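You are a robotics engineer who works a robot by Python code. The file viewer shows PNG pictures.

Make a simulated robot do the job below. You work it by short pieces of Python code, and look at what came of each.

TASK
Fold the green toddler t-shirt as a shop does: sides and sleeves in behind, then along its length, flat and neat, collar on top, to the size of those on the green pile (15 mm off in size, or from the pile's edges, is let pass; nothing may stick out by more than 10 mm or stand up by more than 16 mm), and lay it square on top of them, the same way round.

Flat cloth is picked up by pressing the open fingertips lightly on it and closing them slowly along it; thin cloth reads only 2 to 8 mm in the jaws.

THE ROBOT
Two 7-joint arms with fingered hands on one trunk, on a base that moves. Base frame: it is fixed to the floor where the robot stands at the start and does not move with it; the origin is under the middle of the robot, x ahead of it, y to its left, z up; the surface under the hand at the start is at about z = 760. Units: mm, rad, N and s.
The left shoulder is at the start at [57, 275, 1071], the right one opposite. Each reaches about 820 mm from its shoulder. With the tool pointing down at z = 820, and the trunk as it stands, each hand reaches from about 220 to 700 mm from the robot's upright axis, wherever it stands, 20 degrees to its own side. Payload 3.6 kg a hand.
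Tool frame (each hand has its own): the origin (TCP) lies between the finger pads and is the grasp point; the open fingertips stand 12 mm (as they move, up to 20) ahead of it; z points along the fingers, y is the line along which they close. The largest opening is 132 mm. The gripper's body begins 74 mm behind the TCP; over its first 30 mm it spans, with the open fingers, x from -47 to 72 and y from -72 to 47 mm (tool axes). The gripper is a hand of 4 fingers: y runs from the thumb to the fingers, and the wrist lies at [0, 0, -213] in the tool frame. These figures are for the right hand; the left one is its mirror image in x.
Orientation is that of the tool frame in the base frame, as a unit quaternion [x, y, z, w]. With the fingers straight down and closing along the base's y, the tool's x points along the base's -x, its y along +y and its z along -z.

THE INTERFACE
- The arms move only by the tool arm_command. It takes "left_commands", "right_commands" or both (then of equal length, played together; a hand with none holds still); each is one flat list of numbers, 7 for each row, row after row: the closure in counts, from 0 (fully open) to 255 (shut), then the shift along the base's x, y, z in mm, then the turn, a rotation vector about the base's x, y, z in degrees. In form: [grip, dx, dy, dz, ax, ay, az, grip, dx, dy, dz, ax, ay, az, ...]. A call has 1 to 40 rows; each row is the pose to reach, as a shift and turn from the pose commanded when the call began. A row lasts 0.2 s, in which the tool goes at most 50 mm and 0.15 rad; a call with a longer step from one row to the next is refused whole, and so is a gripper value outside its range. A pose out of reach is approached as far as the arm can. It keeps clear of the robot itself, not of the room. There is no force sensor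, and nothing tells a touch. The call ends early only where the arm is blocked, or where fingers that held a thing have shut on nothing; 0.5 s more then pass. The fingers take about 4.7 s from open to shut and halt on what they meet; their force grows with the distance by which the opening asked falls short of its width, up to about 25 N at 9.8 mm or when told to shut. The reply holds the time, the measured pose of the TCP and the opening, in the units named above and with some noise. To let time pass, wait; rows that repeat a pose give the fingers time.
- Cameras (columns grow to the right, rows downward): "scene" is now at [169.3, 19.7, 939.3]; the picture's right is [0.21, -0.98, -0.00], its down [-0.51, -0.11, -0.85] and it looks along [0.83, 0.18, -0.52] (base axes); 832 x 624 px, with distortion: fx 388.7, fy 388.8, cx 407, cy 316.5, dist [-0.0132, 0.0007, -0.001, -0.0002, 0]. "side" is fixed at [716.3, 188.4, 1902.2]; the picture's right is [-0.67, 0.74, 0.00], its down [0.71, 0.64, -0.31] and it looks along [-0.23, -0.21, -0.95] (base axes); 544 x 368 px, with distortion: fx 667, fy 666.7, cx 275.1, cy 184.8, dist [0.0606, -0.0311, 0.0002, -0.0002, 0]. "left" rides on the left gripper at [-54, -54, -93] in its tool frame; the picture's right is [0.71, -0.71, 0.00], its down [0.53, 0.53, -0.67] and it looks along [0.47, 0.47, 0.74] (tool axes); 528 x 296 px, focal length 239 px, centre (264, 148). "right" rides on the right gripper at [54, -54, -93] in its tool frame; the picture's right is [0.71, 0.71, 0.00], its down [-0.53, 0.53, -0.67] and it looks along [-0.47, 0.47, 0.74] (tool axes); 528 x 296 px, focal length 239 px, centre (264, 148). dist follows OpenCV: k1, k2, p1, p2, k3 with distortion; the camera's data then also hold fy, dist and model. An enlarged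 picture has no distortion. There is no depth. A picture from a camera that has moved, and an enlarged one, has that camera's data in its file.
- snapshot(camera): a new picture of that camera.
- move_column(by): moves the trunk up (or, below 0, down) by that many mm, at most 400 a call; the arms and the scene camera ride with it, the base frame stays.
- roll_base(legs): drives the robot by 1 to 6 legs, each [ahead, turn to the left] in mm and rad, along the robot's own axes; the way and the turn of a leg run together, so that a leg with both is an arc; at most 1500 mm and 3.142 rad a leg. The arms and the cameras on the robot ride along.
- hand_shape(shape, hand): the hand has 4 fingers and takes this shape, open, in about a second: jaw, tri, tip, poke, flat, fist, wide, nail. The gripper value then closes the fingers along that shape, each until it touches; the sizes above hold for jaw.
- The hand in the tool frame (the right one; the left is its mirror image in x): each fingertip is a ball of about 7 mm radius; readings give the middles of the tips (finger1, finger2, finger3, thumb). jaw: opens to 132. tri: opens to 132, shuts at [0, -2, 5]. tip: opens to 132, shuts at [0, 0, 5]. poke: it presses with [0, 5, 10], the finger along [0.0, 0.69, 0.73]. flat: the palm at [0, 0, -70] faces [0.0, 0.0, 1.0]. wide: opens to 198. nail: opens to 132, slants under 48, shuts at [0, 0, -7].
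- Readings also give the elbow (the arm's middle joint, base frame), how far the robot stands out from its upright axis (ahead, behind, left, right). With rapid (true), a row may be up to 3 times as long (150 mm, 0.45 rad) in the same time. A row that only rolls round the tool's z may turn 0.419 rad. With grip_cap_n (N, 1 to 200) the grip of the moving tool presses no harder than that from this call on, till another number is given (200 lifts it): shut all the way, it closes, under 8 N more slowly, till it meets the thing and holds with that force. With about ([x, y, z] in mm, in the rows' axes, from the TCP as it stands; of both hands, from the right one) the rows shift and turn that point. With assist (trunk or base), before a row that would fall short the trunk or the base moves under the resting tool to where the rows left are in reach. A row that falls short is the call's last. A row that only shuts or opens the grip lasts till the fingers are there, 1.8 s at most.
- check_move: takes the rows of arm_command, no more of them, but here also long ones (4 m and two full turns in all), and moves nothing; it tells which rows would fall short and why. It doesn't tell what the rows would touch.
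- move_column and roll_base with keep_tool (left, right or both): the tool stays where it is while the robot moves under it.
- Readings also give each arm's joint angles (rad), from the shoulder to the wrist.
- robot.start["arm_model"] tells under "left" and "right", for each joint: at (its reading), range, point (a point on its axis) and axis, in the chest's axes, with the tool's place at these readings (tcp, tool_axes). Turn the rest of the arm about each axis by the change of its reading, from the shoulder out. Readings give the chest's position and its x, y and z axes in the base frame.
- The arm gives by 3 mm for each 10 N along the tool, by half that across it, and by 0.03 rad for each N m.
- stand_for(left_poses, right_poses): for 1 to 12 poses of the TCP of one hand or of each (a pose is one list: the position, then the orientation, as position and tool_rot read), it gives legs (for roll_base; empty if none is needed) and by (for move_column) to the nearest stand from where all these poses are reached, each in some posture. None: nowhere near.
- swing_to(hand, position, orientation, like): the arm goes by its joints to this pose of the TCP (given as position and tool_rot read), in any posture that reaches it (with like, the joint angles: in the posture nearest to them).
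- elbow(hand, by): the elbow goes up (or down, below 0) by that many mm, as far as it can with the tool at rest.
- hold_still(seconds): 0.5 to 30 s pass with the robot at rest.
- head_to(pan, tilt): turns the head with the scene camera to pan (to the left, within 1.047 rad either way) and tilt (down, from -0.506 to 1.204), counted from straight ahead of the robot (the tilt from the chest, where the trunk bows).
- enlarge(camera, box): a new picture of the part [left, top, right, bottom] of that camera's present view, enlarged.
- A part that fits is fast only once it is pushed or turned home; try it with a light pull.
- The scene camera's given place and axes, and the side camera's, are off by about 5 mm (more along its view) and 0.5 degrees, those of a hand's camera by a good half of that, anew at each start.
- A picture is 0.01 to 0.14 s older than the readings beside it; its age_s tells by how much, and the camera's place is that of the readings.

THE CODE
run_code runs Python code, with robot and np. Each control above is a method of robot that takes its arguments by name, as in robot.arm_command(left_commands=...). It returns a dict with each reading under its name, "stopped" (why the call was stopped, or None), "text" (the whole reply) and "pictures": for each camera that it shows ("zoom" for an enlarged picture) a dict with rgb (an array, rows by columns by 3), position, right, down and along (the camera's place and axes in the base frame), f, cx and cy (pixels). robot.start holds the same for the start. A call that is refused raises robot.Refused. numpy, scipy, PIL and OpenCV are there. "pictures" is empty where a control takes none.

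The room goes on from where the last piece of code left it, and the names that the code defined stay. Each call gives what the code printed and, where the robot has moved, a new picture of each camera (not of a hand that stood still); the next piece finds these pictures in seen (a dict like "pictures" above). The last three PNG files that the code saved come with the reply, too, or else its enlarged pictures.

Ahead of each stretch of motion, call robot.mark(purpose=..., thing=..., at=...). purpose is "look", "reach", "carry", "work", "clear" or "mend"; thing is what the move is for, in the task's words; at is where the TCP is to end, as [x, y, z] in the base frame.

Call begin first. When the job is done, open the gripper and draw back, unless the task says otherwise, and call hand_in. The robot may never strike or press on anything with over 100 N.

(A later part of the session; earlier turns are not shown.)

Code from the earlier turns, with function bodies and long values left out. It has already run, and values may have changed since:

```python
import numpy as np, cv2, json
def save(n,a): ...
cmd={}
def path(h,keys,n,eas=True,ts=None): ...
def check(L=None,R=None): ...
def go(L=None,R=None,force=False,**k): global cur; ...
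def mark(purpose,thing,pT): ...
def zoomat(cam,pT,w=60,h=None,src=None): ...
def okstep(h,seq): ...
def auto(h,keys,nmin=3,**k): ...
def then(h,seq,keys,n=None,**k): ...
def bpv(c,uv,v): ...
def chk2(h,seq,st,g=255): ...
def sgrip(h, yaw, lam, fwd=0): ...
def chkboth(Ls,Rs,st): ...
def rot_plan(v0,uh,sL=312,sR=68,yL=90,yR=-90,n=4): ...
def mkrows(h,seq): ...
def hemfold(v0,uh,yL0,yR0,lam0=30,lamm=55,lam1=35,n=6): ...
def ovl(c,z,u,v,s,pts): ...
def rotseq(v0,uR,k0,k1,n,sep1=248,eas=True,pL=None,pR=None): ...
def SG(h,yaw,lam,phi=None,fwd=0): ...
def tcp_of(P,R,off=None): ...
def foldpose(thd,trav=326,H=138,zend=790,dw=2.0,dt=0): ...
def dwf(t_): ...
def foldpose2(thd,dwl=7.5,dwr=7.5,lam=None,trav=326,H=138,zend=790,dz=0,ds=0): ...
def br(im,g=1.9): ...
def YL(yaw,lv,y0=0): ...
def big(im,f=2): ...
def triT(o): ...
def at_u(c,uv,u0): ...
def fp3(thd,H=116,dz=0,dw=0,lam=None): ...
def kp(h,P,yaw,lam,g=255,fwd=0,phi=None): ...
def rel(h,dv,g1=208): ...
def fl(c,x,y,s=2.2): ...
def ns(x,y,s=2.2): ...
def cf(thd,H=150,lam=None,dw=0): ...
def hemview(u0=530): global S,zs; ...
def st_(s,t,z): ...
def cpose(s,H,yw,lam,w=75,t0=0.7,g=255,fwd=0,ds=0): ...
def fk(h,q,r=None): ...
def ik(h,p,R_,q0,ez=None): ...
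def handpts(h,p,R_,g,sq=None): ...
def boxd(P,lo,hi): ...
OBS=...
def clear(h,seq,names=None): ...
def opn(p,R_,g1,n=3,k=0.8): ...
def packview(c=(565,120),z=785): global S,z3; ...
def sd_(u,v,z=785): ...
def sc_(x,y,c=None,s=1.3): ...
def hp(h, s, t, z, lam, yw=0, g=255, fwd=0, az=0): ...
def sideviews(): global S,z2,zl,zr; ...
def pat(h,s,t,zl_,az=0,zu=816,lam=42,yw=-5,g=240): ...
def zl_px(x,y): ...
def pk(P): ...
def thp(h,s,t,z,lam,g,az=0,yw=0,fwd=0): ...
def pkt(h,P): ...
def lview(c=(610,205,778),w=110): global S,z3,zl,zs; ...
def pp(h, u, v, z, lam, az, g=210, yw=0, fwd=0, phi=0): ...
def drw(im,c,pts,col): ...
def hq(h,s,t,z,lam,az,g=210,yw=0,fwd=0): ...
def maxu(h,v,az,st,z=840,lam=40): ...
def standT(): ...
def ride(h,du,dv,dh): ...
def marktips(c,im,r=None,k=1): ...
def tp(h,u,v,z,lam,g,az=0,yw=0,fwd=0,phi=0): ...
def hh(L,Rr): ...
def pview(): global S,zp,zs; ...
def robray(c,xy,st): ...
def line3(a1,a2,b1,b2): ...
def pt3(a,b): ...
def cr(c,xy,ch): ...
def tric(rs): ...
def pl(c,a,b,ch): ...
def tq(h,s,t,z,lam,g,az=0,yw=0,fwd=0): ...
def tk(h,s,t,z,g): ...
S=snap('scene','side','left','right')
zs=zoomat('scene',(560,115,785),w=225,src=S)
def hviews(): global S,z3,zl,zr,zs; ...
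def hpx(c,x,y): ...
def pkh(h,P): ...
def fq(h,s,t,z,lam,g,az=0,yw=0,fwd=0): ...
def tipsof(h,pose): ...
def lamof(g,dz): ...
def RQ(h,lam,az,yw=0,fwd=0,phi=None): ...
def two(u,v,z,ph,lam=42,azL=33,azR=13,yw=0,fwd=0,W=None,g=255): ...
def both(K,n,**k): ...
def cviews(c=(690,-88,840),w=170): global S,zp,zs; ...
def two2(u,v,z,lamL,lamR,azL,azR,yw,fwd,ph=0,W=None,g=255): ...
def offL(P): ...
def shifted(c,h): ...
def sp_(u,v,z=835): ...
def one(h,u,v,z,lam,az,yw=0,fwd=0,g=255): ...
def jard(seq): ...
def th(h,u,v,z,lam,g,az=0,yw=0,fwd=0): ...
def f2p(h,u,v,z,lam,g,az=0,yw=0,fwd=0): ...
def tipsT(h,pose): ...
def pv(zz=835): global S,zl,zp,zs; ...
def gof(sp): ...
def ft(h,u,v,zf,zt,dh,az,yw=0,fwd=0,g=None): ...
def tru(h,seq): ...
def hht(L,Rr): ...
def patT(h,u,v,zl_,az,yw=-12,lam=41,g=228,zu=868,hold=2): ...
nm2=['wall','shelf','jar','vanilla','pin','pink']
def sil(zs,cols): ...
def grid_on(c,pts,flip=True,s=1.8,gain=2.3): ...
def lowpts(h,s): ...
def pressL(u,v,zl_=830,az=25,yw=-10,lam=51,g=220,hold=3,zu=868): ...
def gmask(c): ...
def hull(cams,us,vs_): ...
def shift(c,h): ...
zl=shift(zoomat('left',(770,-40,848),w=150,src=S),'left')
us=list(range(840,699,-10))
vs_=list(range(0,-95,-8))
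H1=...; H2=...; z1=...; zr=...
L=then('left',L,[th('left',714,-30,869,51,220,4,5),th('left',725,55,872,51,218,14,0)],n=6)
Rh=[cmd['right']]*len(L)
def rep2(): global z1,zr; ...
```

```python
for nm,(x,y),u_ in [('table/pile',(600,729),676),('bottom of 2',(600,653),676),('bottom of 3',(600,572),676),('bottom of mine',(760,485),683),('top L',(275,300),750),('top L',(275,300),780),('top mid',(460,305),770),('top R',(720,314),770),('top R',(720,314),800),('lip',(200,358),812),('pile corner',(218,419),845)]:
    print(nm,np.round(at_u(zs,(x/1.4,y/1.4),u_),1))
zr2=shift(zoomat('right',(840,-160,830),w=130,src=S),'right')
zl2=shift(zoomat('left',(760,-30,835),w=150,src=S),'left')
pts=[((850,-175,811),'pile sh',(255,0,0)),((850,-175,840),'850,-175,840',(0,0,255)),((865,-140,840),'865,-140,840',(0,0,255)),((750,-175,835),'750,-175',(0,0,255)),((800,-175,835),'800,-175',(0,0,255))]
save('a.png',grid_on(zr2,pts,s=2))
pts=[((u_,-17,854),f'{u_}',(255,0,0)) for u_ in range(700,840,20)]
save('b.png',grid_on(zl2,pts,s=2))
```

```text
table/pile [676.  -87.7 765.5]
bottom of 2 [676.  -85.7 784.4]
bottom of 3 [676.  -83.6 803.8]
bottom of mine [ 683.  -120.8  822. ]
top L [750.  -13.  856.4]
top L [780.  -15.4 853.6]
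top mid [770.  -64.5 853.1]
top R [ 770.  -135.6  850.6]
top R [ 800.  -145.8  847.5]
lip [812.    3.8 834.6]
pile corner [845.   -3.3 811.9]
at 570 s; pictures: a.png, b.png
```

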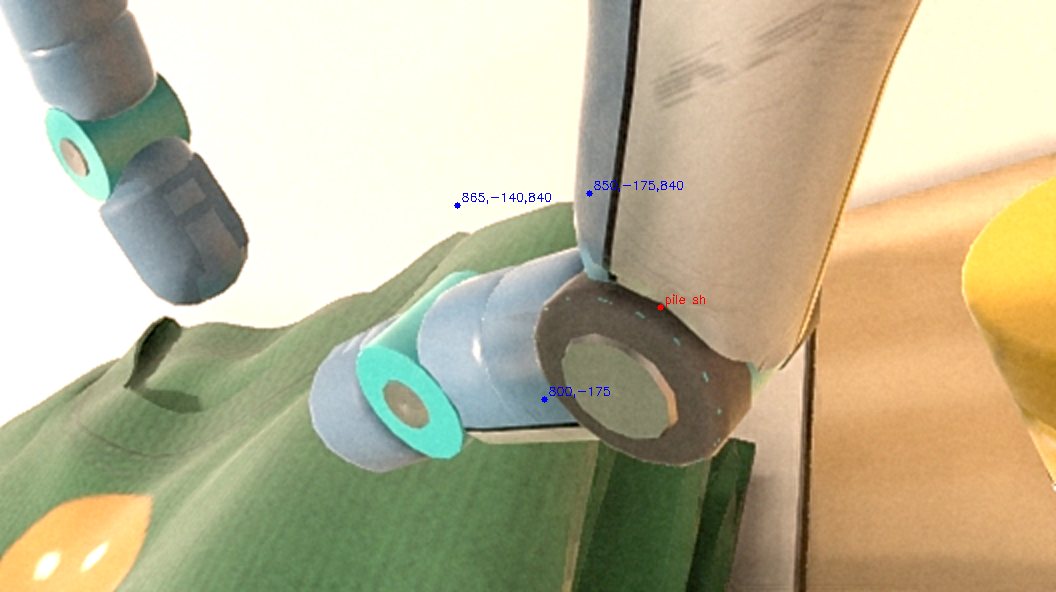

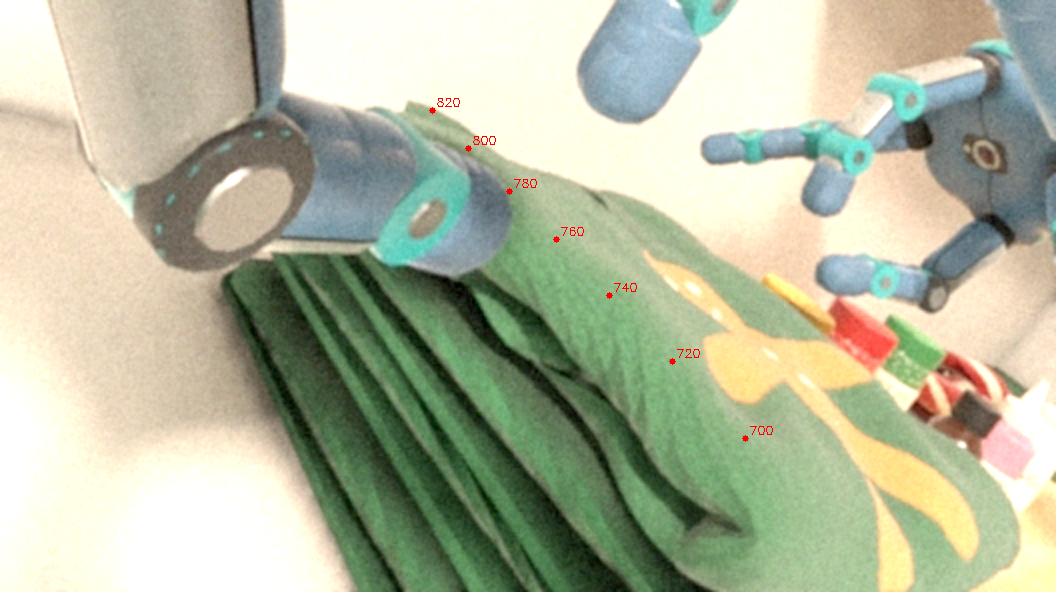

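```python
def over(h,s):
    P,r_=handpts(h,*tru(h,[s])[0]);out=[]
    for i,(p,rr) in enumerate(zip(P,r_)):
        d=boxd(p[None],np.array([672,-178,760]),np.array([868,6,853]))[0]-rr
        if d<6 and not (12<=i<24): out.append((i,np.round(p).astype(int).tolist(),round(float(d))))
    return out
for az_,yw_ in [(50,-14),(58,-14),(58,-20),(66,-20)]:
    s=th('left',780,-28,838,52,220,az_,yw_)
    print(az_,yw_,tipsT('left',s),over('left',s),check([s],None)[:70],round(hht([s],[cmd['right']])),clear('left',[s],nm2))
```

```text
50 -14 [[799.0, -34.0, 861.0], [780.0, -28.0, 838.0], [828.0, 57.0, 840.0], [735.0, -105.0, 876.0]] [(11, [799, -34, 862], 1), (24, [723, 9, 856], -7), (25, [727, 5, 848], -12), (26, [731, 1, 840], -16), (27, [734, -3, 831], -20), (28, [734, -3, 831], -19), (29, [743, -8, 833], -24), (30, [753, -13, 834], -28), (31, [762, -18, 835], -26), (32, [771, -23, 836], -24), (33, [780, -28, 838], -23)] every row is in reach 53 {}
58 -14 [[799.0, -31.0, 861.0], [780.0, -28.0, 838.0], [815.0, 62.0, 840.0], [746.0, -111.0, 876.0]] [(11, [800, -31, 862], 1), (24, [718, 0, 856], -8), (25, [723, -3, 848], -16), (26, [727, -7, 840], -23), (27, [731, -10, 831], -26), (28, [731, -10, 831], -26), (29, [741, -14, 833], -29), (30, [751, -17, 834], -28), (31, [760, -21, 835], -26), (32, [770, -24, 836], -24), (33, [780, -28, 838], -23)] every row is in reach 44 {}
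58 -20 [[800.0, -28.0, 861.0], [780.0, -28.0, 838.0], [809.0, 64.0, 832.0], [753.0, -110.0, 883.0]] [(11, [801, -28, 861], 1), (24, [717, -2, 857], -7), (25, [722, -6, 849], -15), (26, [726, -10, 840], -23), (27, [730, -14, 832], -30), (28, [730, -14, 832], -30), (29, [740, -16, 833], -29), (30, [750, -19, 834], -27), (31, [760, -22, 836], -26), (32, [770, -25, 837], -24), (33, [780, -28, 838], -23)] every row is in reach 40 {}
66 -20 [[800.0, -25.0, 861.0], [780.0, -28.0, 838.0], [796.0, 67.0, 832.0], [765.0, -113.0, 883.0]] [(11, [801, -25, 861], 1), (24, [714, -11, 857], -7), (25, [719, -14, 849], -15), (26, [724, -18, 840], -23), (27, [729, -21, 832], -31), (28, [729, -21, 832], -31), (29, [739, -22, 833], -29), (30, [749, -24, 834], -27), (31, [759, -25, 836], -26), (32, [769, -27, 837], -24), (33, [780, -28, 838], -23)] every row is in reach 32 {}
at 570 s; pictures: scene, side
```

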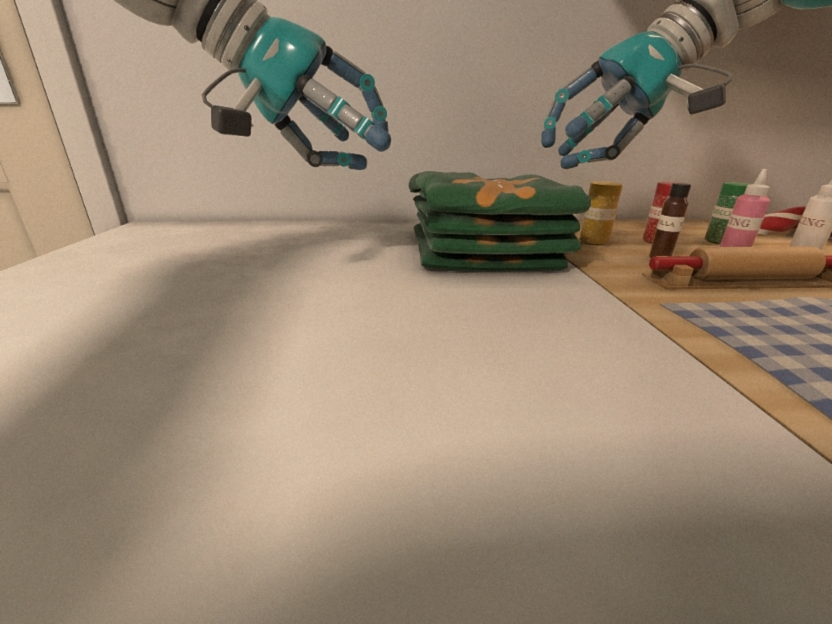

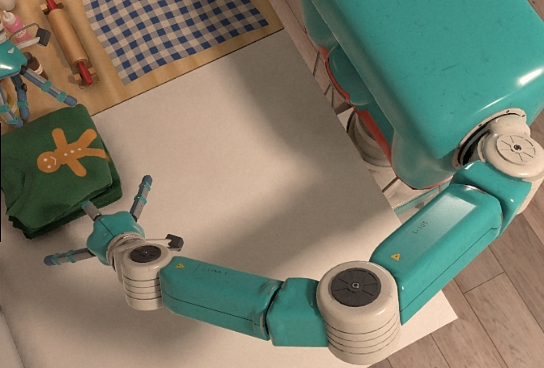

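```python
az_,yw_=58,-16
L=auto('left',[th('left',765,8,874,52,220,42,-10),th('left',780,-22,870,52,220,az_-2,yw_),th('left',780,-25,860,52,220,az_,yw_)],nmin=9)
L+=[th('left',780,v_,z_,52,220,az_,yw_) for v_,z_ in [(-26,851),(-28,844),(-29,840),(-29,839),(-29,839),(-29,839),(-29,845),(-29,854),(-29,864)]]
L=then('left',L,[th('left',772,-18,874,52,218,az_-2,yw_),th('left',700,70,885,50,212,40,-10)],nmin=7)
Rh=[cmd['right']]*len(L)
print(len(L),hht(L,Rh),okstep('left',L),check(L,None),clear('left',L,nm2))
mark('work','green toddler t-shirt',th('left',780,-29,839,52,220,az_,yw_)[0])
if hht(L,Rh)>12 and okstep('left',L):
    r=go(L,None)
    rep2()
```

```text
25 40.68505427638628 True left hand would fall short: row 8, 9, 10, 11, 12, 13, 14, 15, 16, 17, 18, 19 (row 8: the arm would meet the robot's body; short by 5.0 mm and 0.052 rad; another posture of the arm reaches the last pose; with assist the robot looks for a place from which the rows are in reach) {}
NOT MOVED: left hand would fall short: row 8, 9, 10, 11, 12, 13, 14, 15, 16, 17, 18, 19 (row 8: the arm would meet the robot's body; short by 5.0 mm and 0.052 rad; another posture of the arm reaches the last pose; with assist the robot looks for a place from which the rows are in reach)
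    [  0  -8 -16 -24 -32 -40 -48 -56 -64 -72 -80 -88]
840 [838 844 846 848 847 846 845 846 845 846 844 840] [841 841 834]
830 [840 844 848 848 848 847 846 847 846 846 846 842] [844 846 846]
820 [841 846 848 849 848 848 848 848 848 848 846 842] [846 848 850]
810 [843 848 850 850 850 848 848 848 848 848 846 842] [850 850 852]
800 [844 848 850 851 850 850 850 849 850 848 845 842] [850 852 854]
790 [846 850 852 852 851 850 851 850 850 850 846 842] [852 854 856]
780 [846 851 853 852 852 851 852 851 852 850 846 843] [854 856 857]
770 [848 852 854 854 852 852 852 852 852 850 846 844] [854 856 859]
760 [850 854 855 854 854 854 854 854 853 849 846 844] [855 857 859]
750 [851 854 856 856 854 854 854 854 854 850 846 846] [855 857 859]
740 [852 856 856 856 855 856 855 855 854 850 847 846] [856 858 860]
730 [854 857 858 857 856 856 856 856 854 850 848 847] [854 856 859]
720 [856 858 858 858 857 858 857 857 854 850 850 850] [850 853 856]
710 [856 859 860 859 858 858 858 858 854 851 850 852] [849 852 854]
700 [858 860 860 860 859 859 859 858 854 852 850 852] [872 872 872]
at 570 s; pictures: scene, side, c.png, a.png, b.png
```

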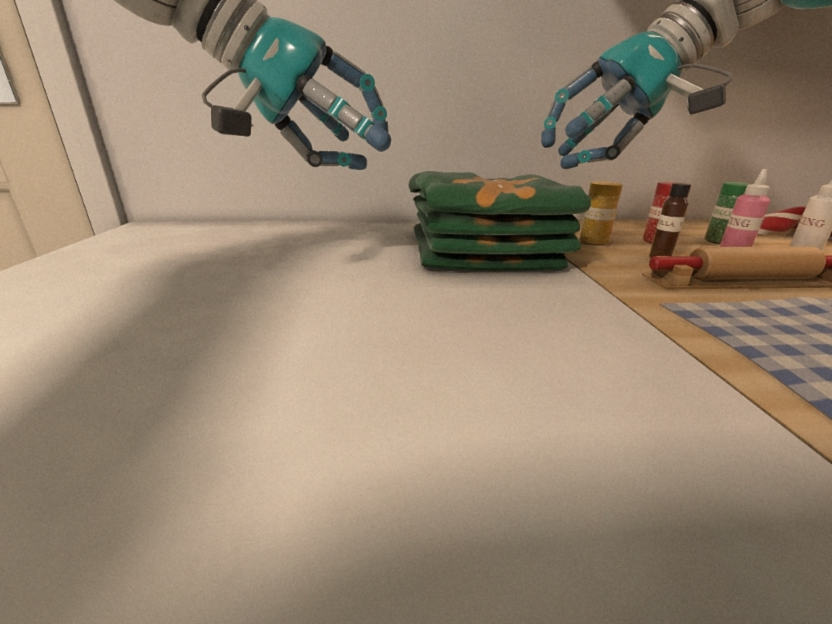

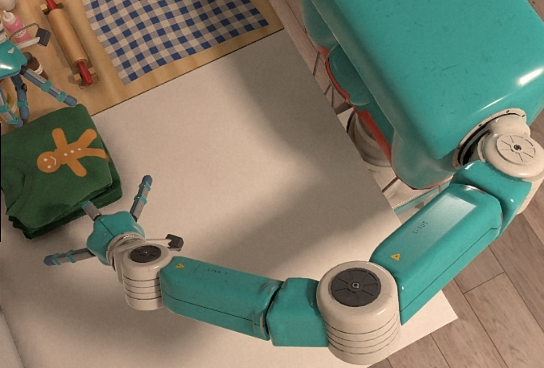

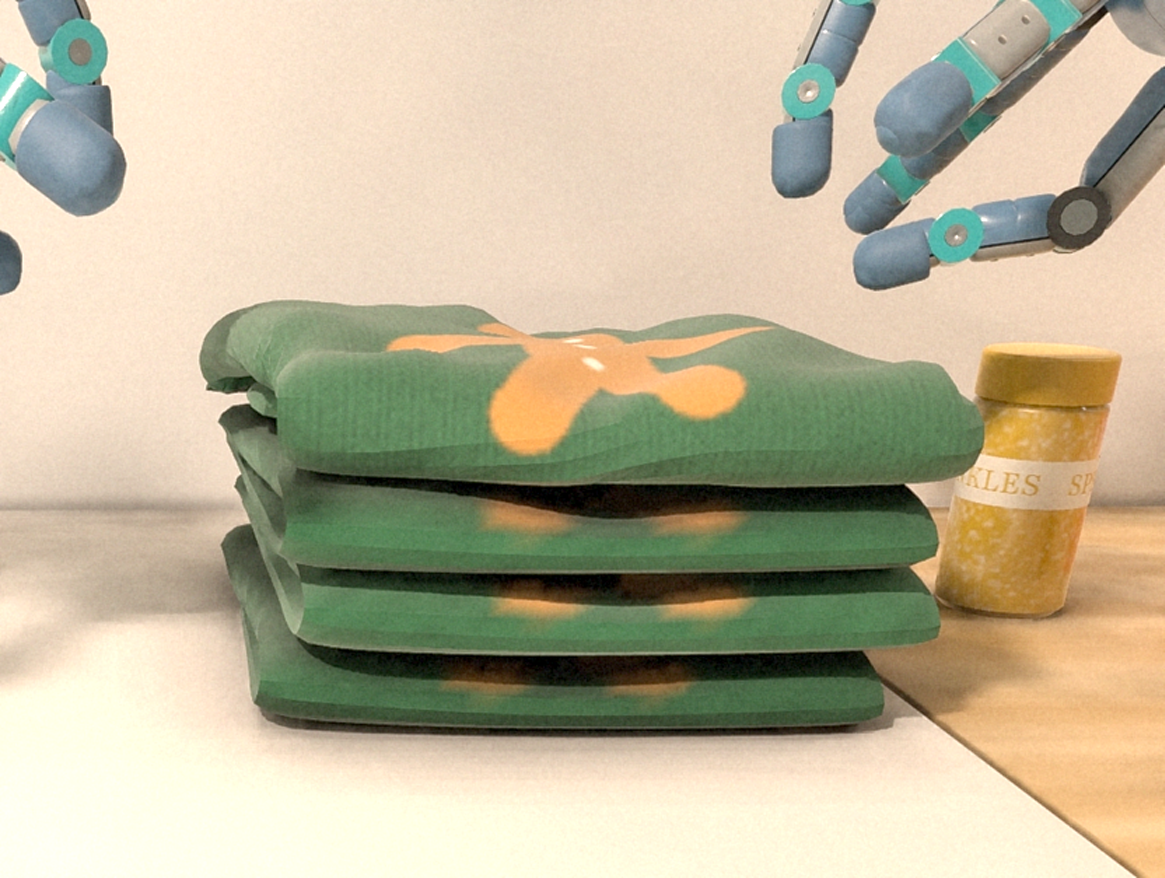

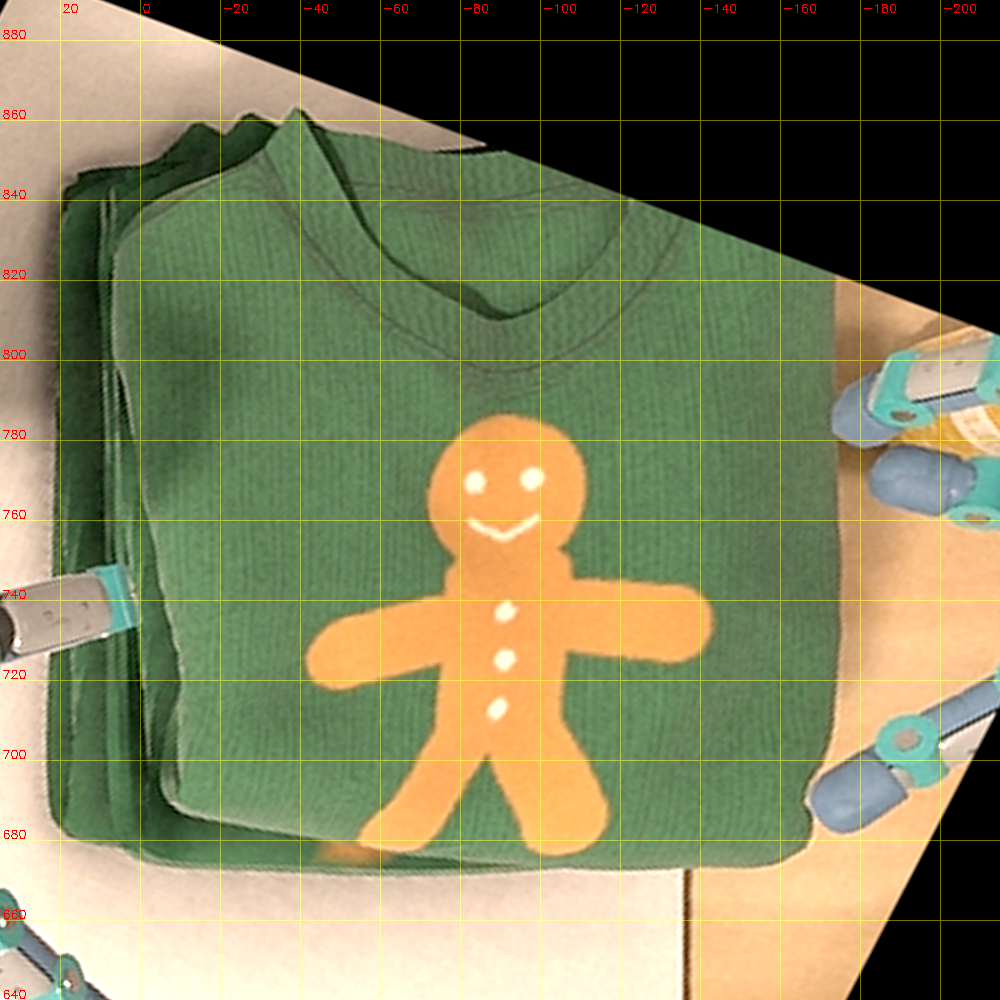

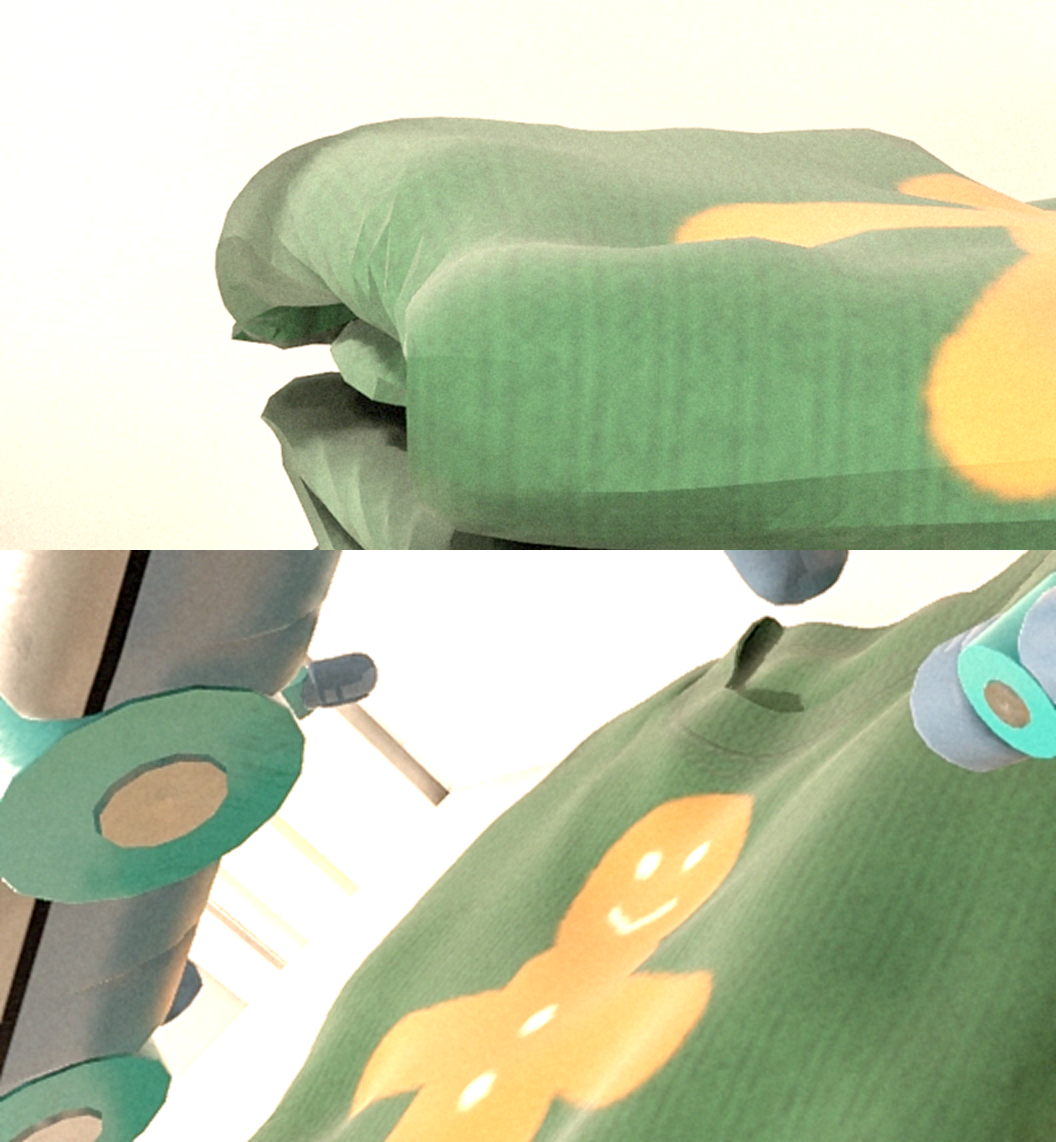

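```python
def seqL(az_,yw_=-12):
    L=auto('left',[th('left',760,6,874,52,220,az_-10,-8),th('left',772,-26,870,52,220,az_-1,yw_),th('left',772,-29,860,52,220,az_,yw_)],nmin=8)
    L+=[th('left',772,v_,z_,52,220,az_,yw_) for v_,z_ in [(-30,851),(-32,844),(-33,840),(-33,839),(-33,839),(-33,839),(-33,845),(-33,854),(-33,864)]]
    return then('left',L,[th('left',766,-22,874,52,218,az_-2,yw_),th('left',705,70,885,50,212,28,-8)],nmin=7)
for a_ in (50,46,42): print(a_,check(seqL(a_),None)[:90])
```

```text
50 left hand would fall short: row 16 (row 16: the arm would meet the robot's body; short by 
46 every row is in reach
42 every row is in reach
at 570 s; pictures: scene, side
```

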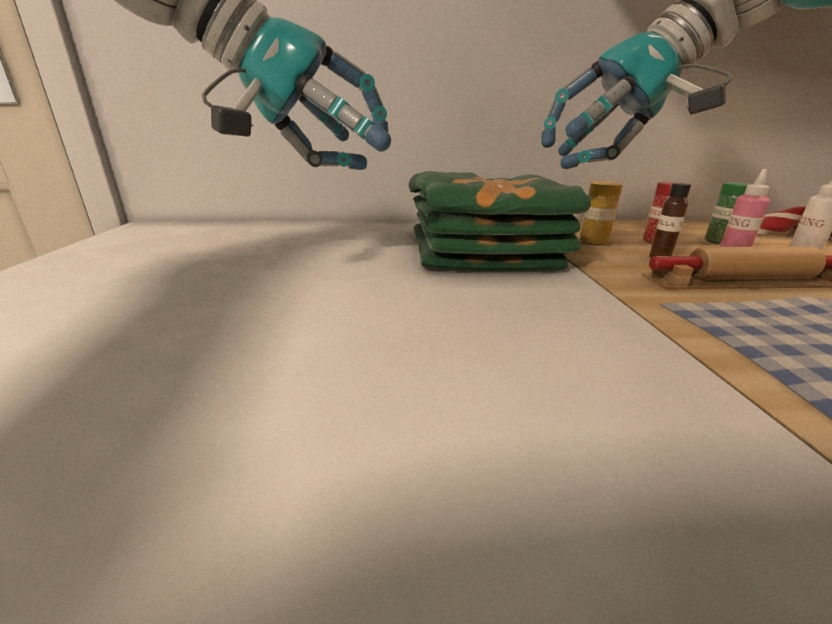

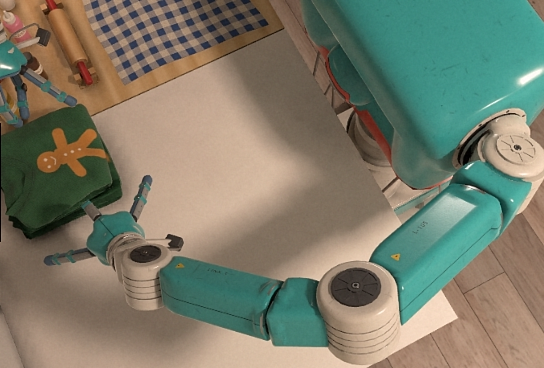

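```python
L=seqL(42);Rh=[cmd['right']]*len(L)
print(len(L),hht(L,Rh),okstep('left',L),clear('left',L,nm2),tipsT('left',L[12]))
mark('work','green toddler t-shirt',L[12][0])
if hht(L,Rh)>12 and okstep('left',L):
    r=go(L,None)
    rep2()
```

```text
24 34.66450189074455 True {} [[789.0, -42.0, 862.0], [772.0, -33.0, 839.0], [833.0, 43.0, 843.0], [715.0, -103.0, 874.0]]
stopped: None t 574.7
left tcp [712.25  55.77 901.4 ] err [ 0.13 -0.18  0.08] rot err 0.008 gap 21.8 
   f2 [721.67  44.16 911.93] th [705.87  60.59 885.23] tool [0.0, 17.7, 4.6] [-0.7, -17.4, 4.7] 
   q [2.164, 0.778, -2.138, 1.597, -0.143, 0.216, 2.381] elbow [ 447.42  376.77 1175.  ]
    [  0  -8 -16 -24 -32 -40 -48 -56 -64 -72 -80 -88]
840 [837 844 846 846 846 847 847 846 846 846 845 841] [841 842 839]
830 [839 845 846 847 848 848 848 848 846 846 846 842] [844 845 846]
820 [840 846 848 848 849 849 848 848 848 848 846 842] [846 848 849]
810 [842 848 848 849 850 850 850 849 848 848 846 842] [849 851 852]
800 [844 849 850 850 850 851 850 850 850 849 845 842] [850 852 854]
790 [846 850 850 851 852 852 851 850 850 850 846 843] [851 852 856]
780 [848 851 852 852 853 852 852 852 852 850 846 843] [851 854 856]
770 [848 852 853 853 854 854 853 852 852 850 846 844] [850 852 856]
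760 [850 853 854 854 855 854 854 854 854 850 846 845] [850 852 854]
750 [851 854 854 856 856 856 854 854 854 850 847 846] [849 850 853]
740 [853 855 856 856 856 856 856 855 854 850 848 846] [852 854 856]
730 [854 856 856 858 858 857 856 856 854 850 848 847] [854 856 858]
720 [855 858 858 858 858 858 857 857 854 850 850 850] [853 856 858]
710 [857 858 859 860 859 858 858 858 854 851 850 852] [852 854 856]
700 [858 860 860 860 860 860 859 858 854 852 850 852] [872 872 872]
at 575 s; pictures: scene, left, side, c.png, a.png, b.png
```

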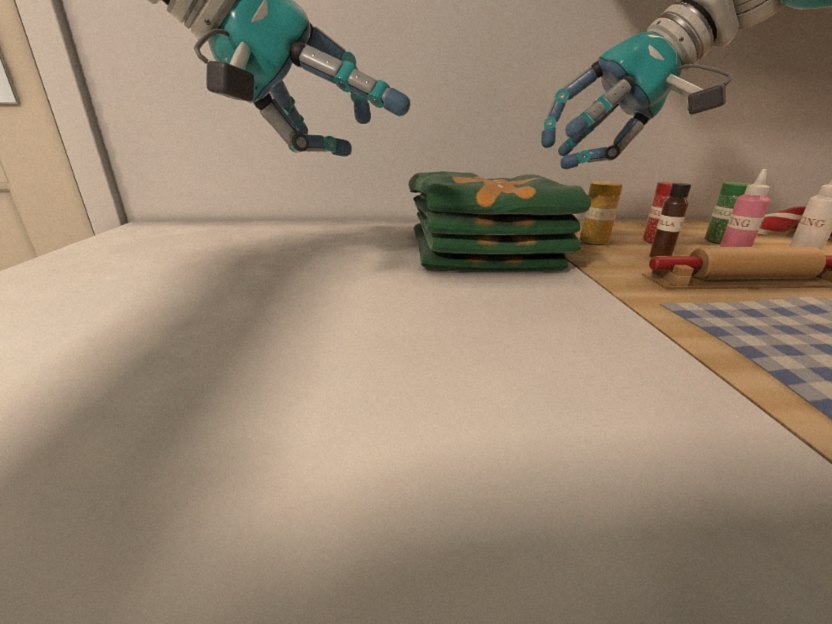

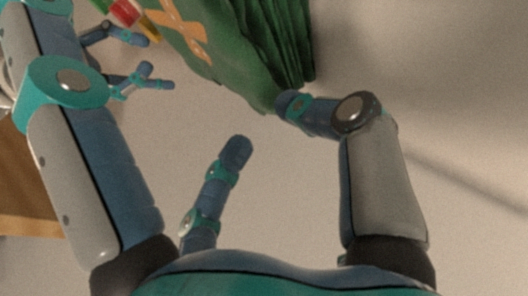

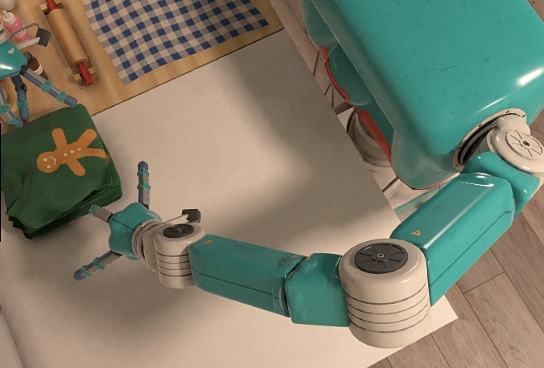

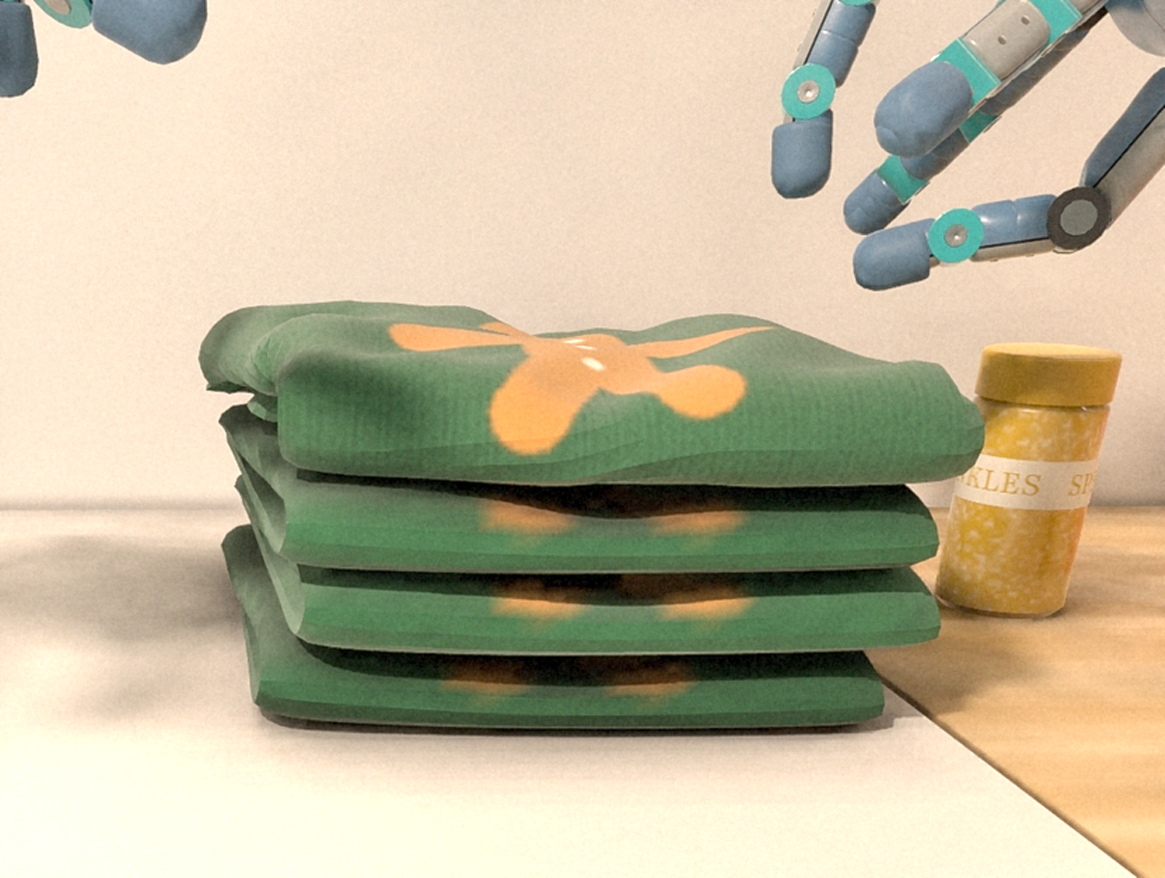

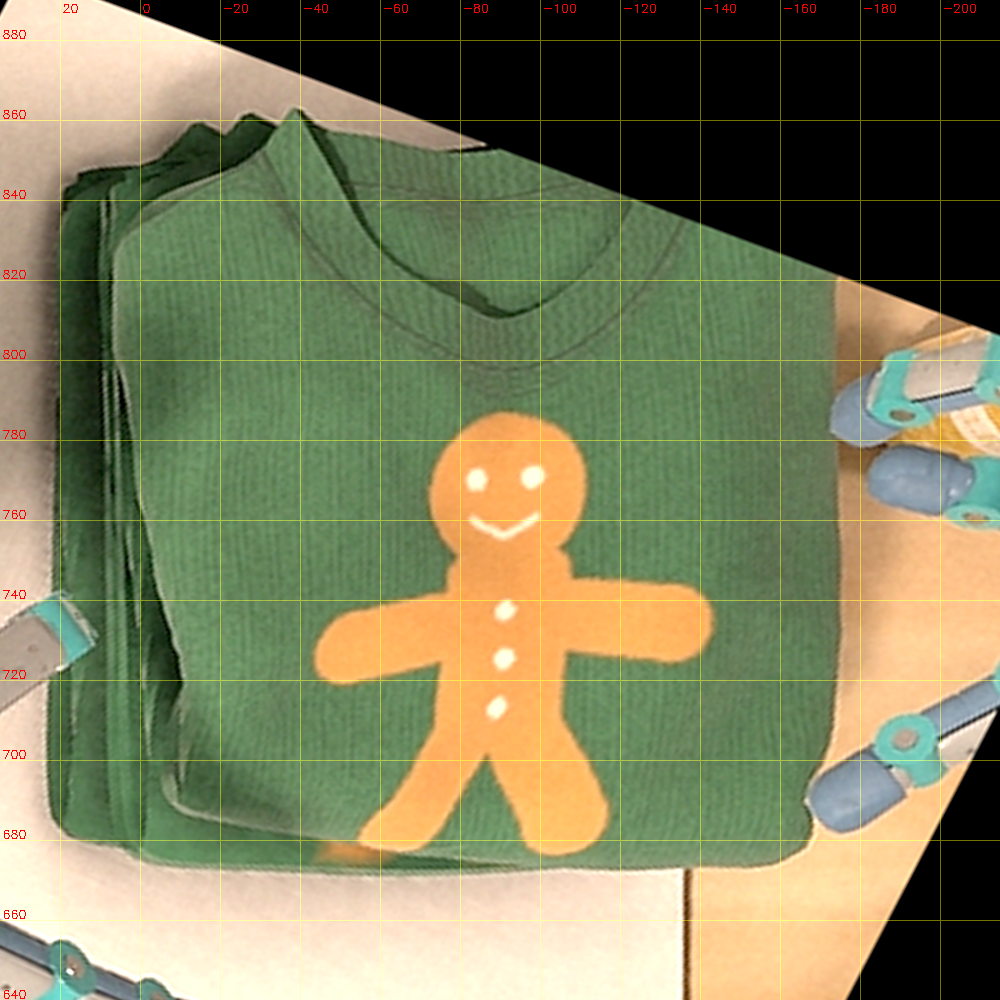

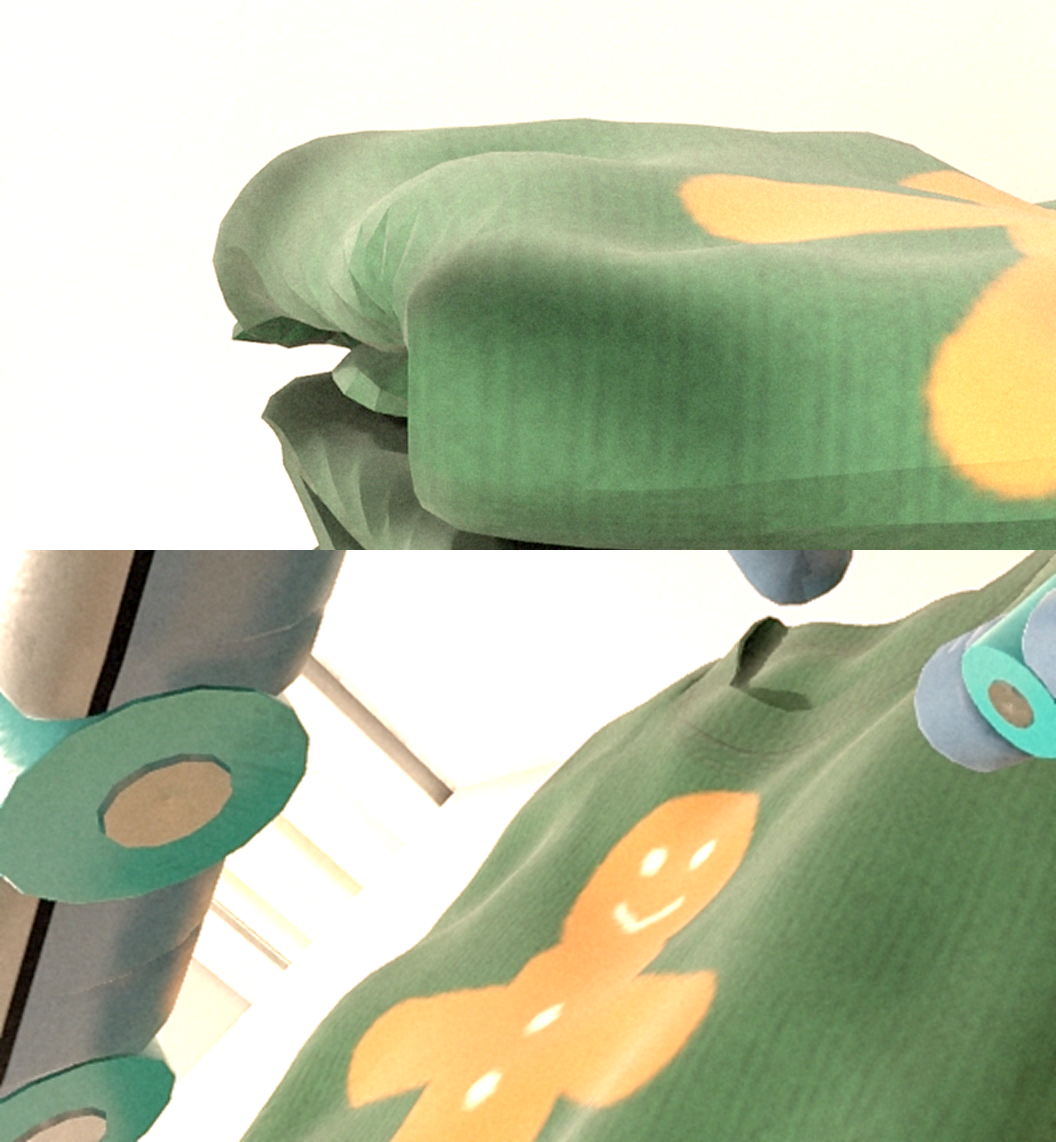

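```python
pL,RL_,gL=cmd['left'];pR,RR_,gR=cmd['right']
n=18
L=path('left',[(np.array([650,105,918.]),RQ('left',46,28,-6,0,1.5),110),(np.array([580,150,935.]),RQ('left',42,28,-4,0,1.5),0)],n)
Rr=path('right',[(np.array([715,-175,888.]),RQ('right',43,14,-10,0,1.5),185),(np.array([640,-180,915.]),RQ('right',43,18,-7,0,1.5),95),(np.array([575,-185,935.]),RQ('right',42,22,-4,0,1.5),0)],n)
def shirtd(h,seq):
    return [round(float((boxd(P,np.array([672,-178,760]),np.array([868,6,852]))-r_).min())) for P,r_ in (handpts(h,*s) for s in tru(h,seq))]
print(hht(L,Rr),okstep('left',L),okstep('right',Rr),clear('left',L,nm2),clear('right',Rr,nm2),jard(Rr),check(L,Rr))
print(shirtd('left',L));print(shirtd('right',Rr));print([round(s[2]) for s in Rr])
print(list(OBS))
```

```text
156.30382120240225 True True {} {'shelf': (27.1, 3), 'jar': (29.6, 0), 'vanilla': (39.6, 4)} (34.5, 27) every row is in reach
[68, 72, 78, 84, 91, 98, 104, 111, 118, 125, 132, 139, 146, 152, 158, 163, 167, 169]
[8, 8, 8, 8, 9, 10, 13, 16, 23, 36, 50, 64, 74, 79, 83, 86, 89, 91]
[217, 212, 207, 200, 193, 185, 168, 151, 134, 117, 100, 81, 63, 46, 30, 17, 7, 0]
['pile0', 'pile1', 'pile2', 'table', 'wall', 'shelf', 'jar', 'vanilla', 'pin', 'pink', 'packet', 'arch', 'pack']
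at 575 s; pictures: scene, side
```

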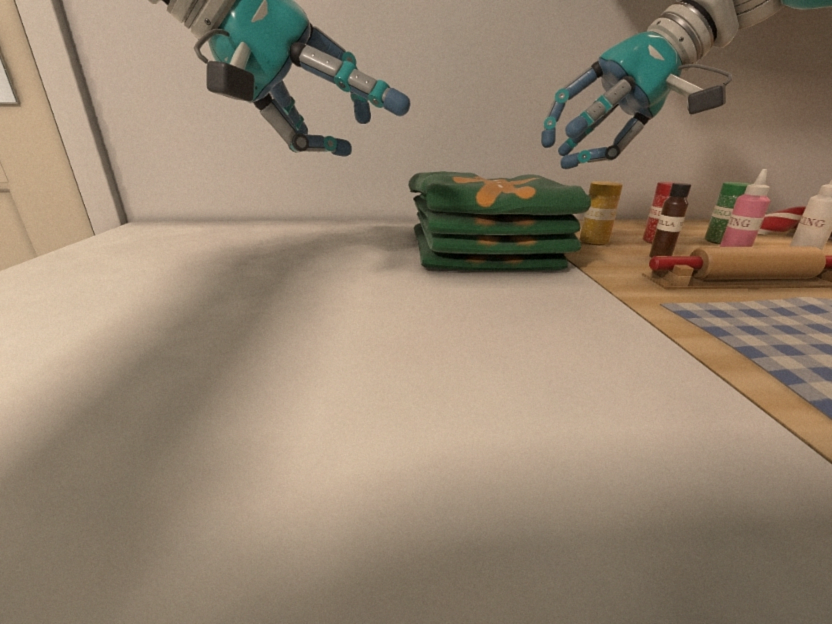

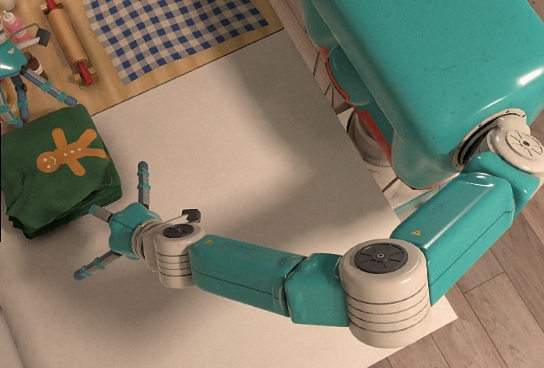

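```python
mark('clear','green toddler t-shirt',Rr[-1][0])
r=go(L,Rr)
pv(840)
zr=shift(zoomat('right',(770,-120,830),w=110,src=S),'right')
zl=shift(zoomat('left',(770,-60,830),w=110,src=S),'left')
save('b.png',np.vstack([big(br(np.ascontiguousarray(zl['rgb'][::-1,::-1]),2.0),2),big(br(np.ascontiguousarray(zr['rgb'][::-1,::-1]),2.0),2)]))
```

```text
stopped: None t 578.8
left tcp [580.86 150.21 935.3 ] err [0.86 0.21 0.3 ] rot err 0.003 gap 131.4 
   f2 [613.92 102.55 979.98] th [550.89 191.37 882.14] tool [0.1, 73.0, 5.6] [-0.6, -73.4, 5.5] 
   q [2.63, 1.063, -2.503, 2.14, -0.188, 0.209, 2.391] elbow [ 338.82  437.93 1262.1 ]
right tcp [ 575.51 -184.53  934.5 ] err [ 0.51  0.47 -0.5 ] rot err 0.006 gap 131.8 
   f2 [ 600.44 -133.18  979.61] th [ 553.64 -228.84  881.63] tool [0.0, 72.6, 4.7] [-0.4, -72.1, 6.2] 
   q [1.511, 1.578, -1.185, 2.1, 2.124, -0.873, -0.36] elbow [ 321.83 -524.   1089.  ]
at 579 s; pictures: scene, right, left, side, c.png, a.png, b.png
```

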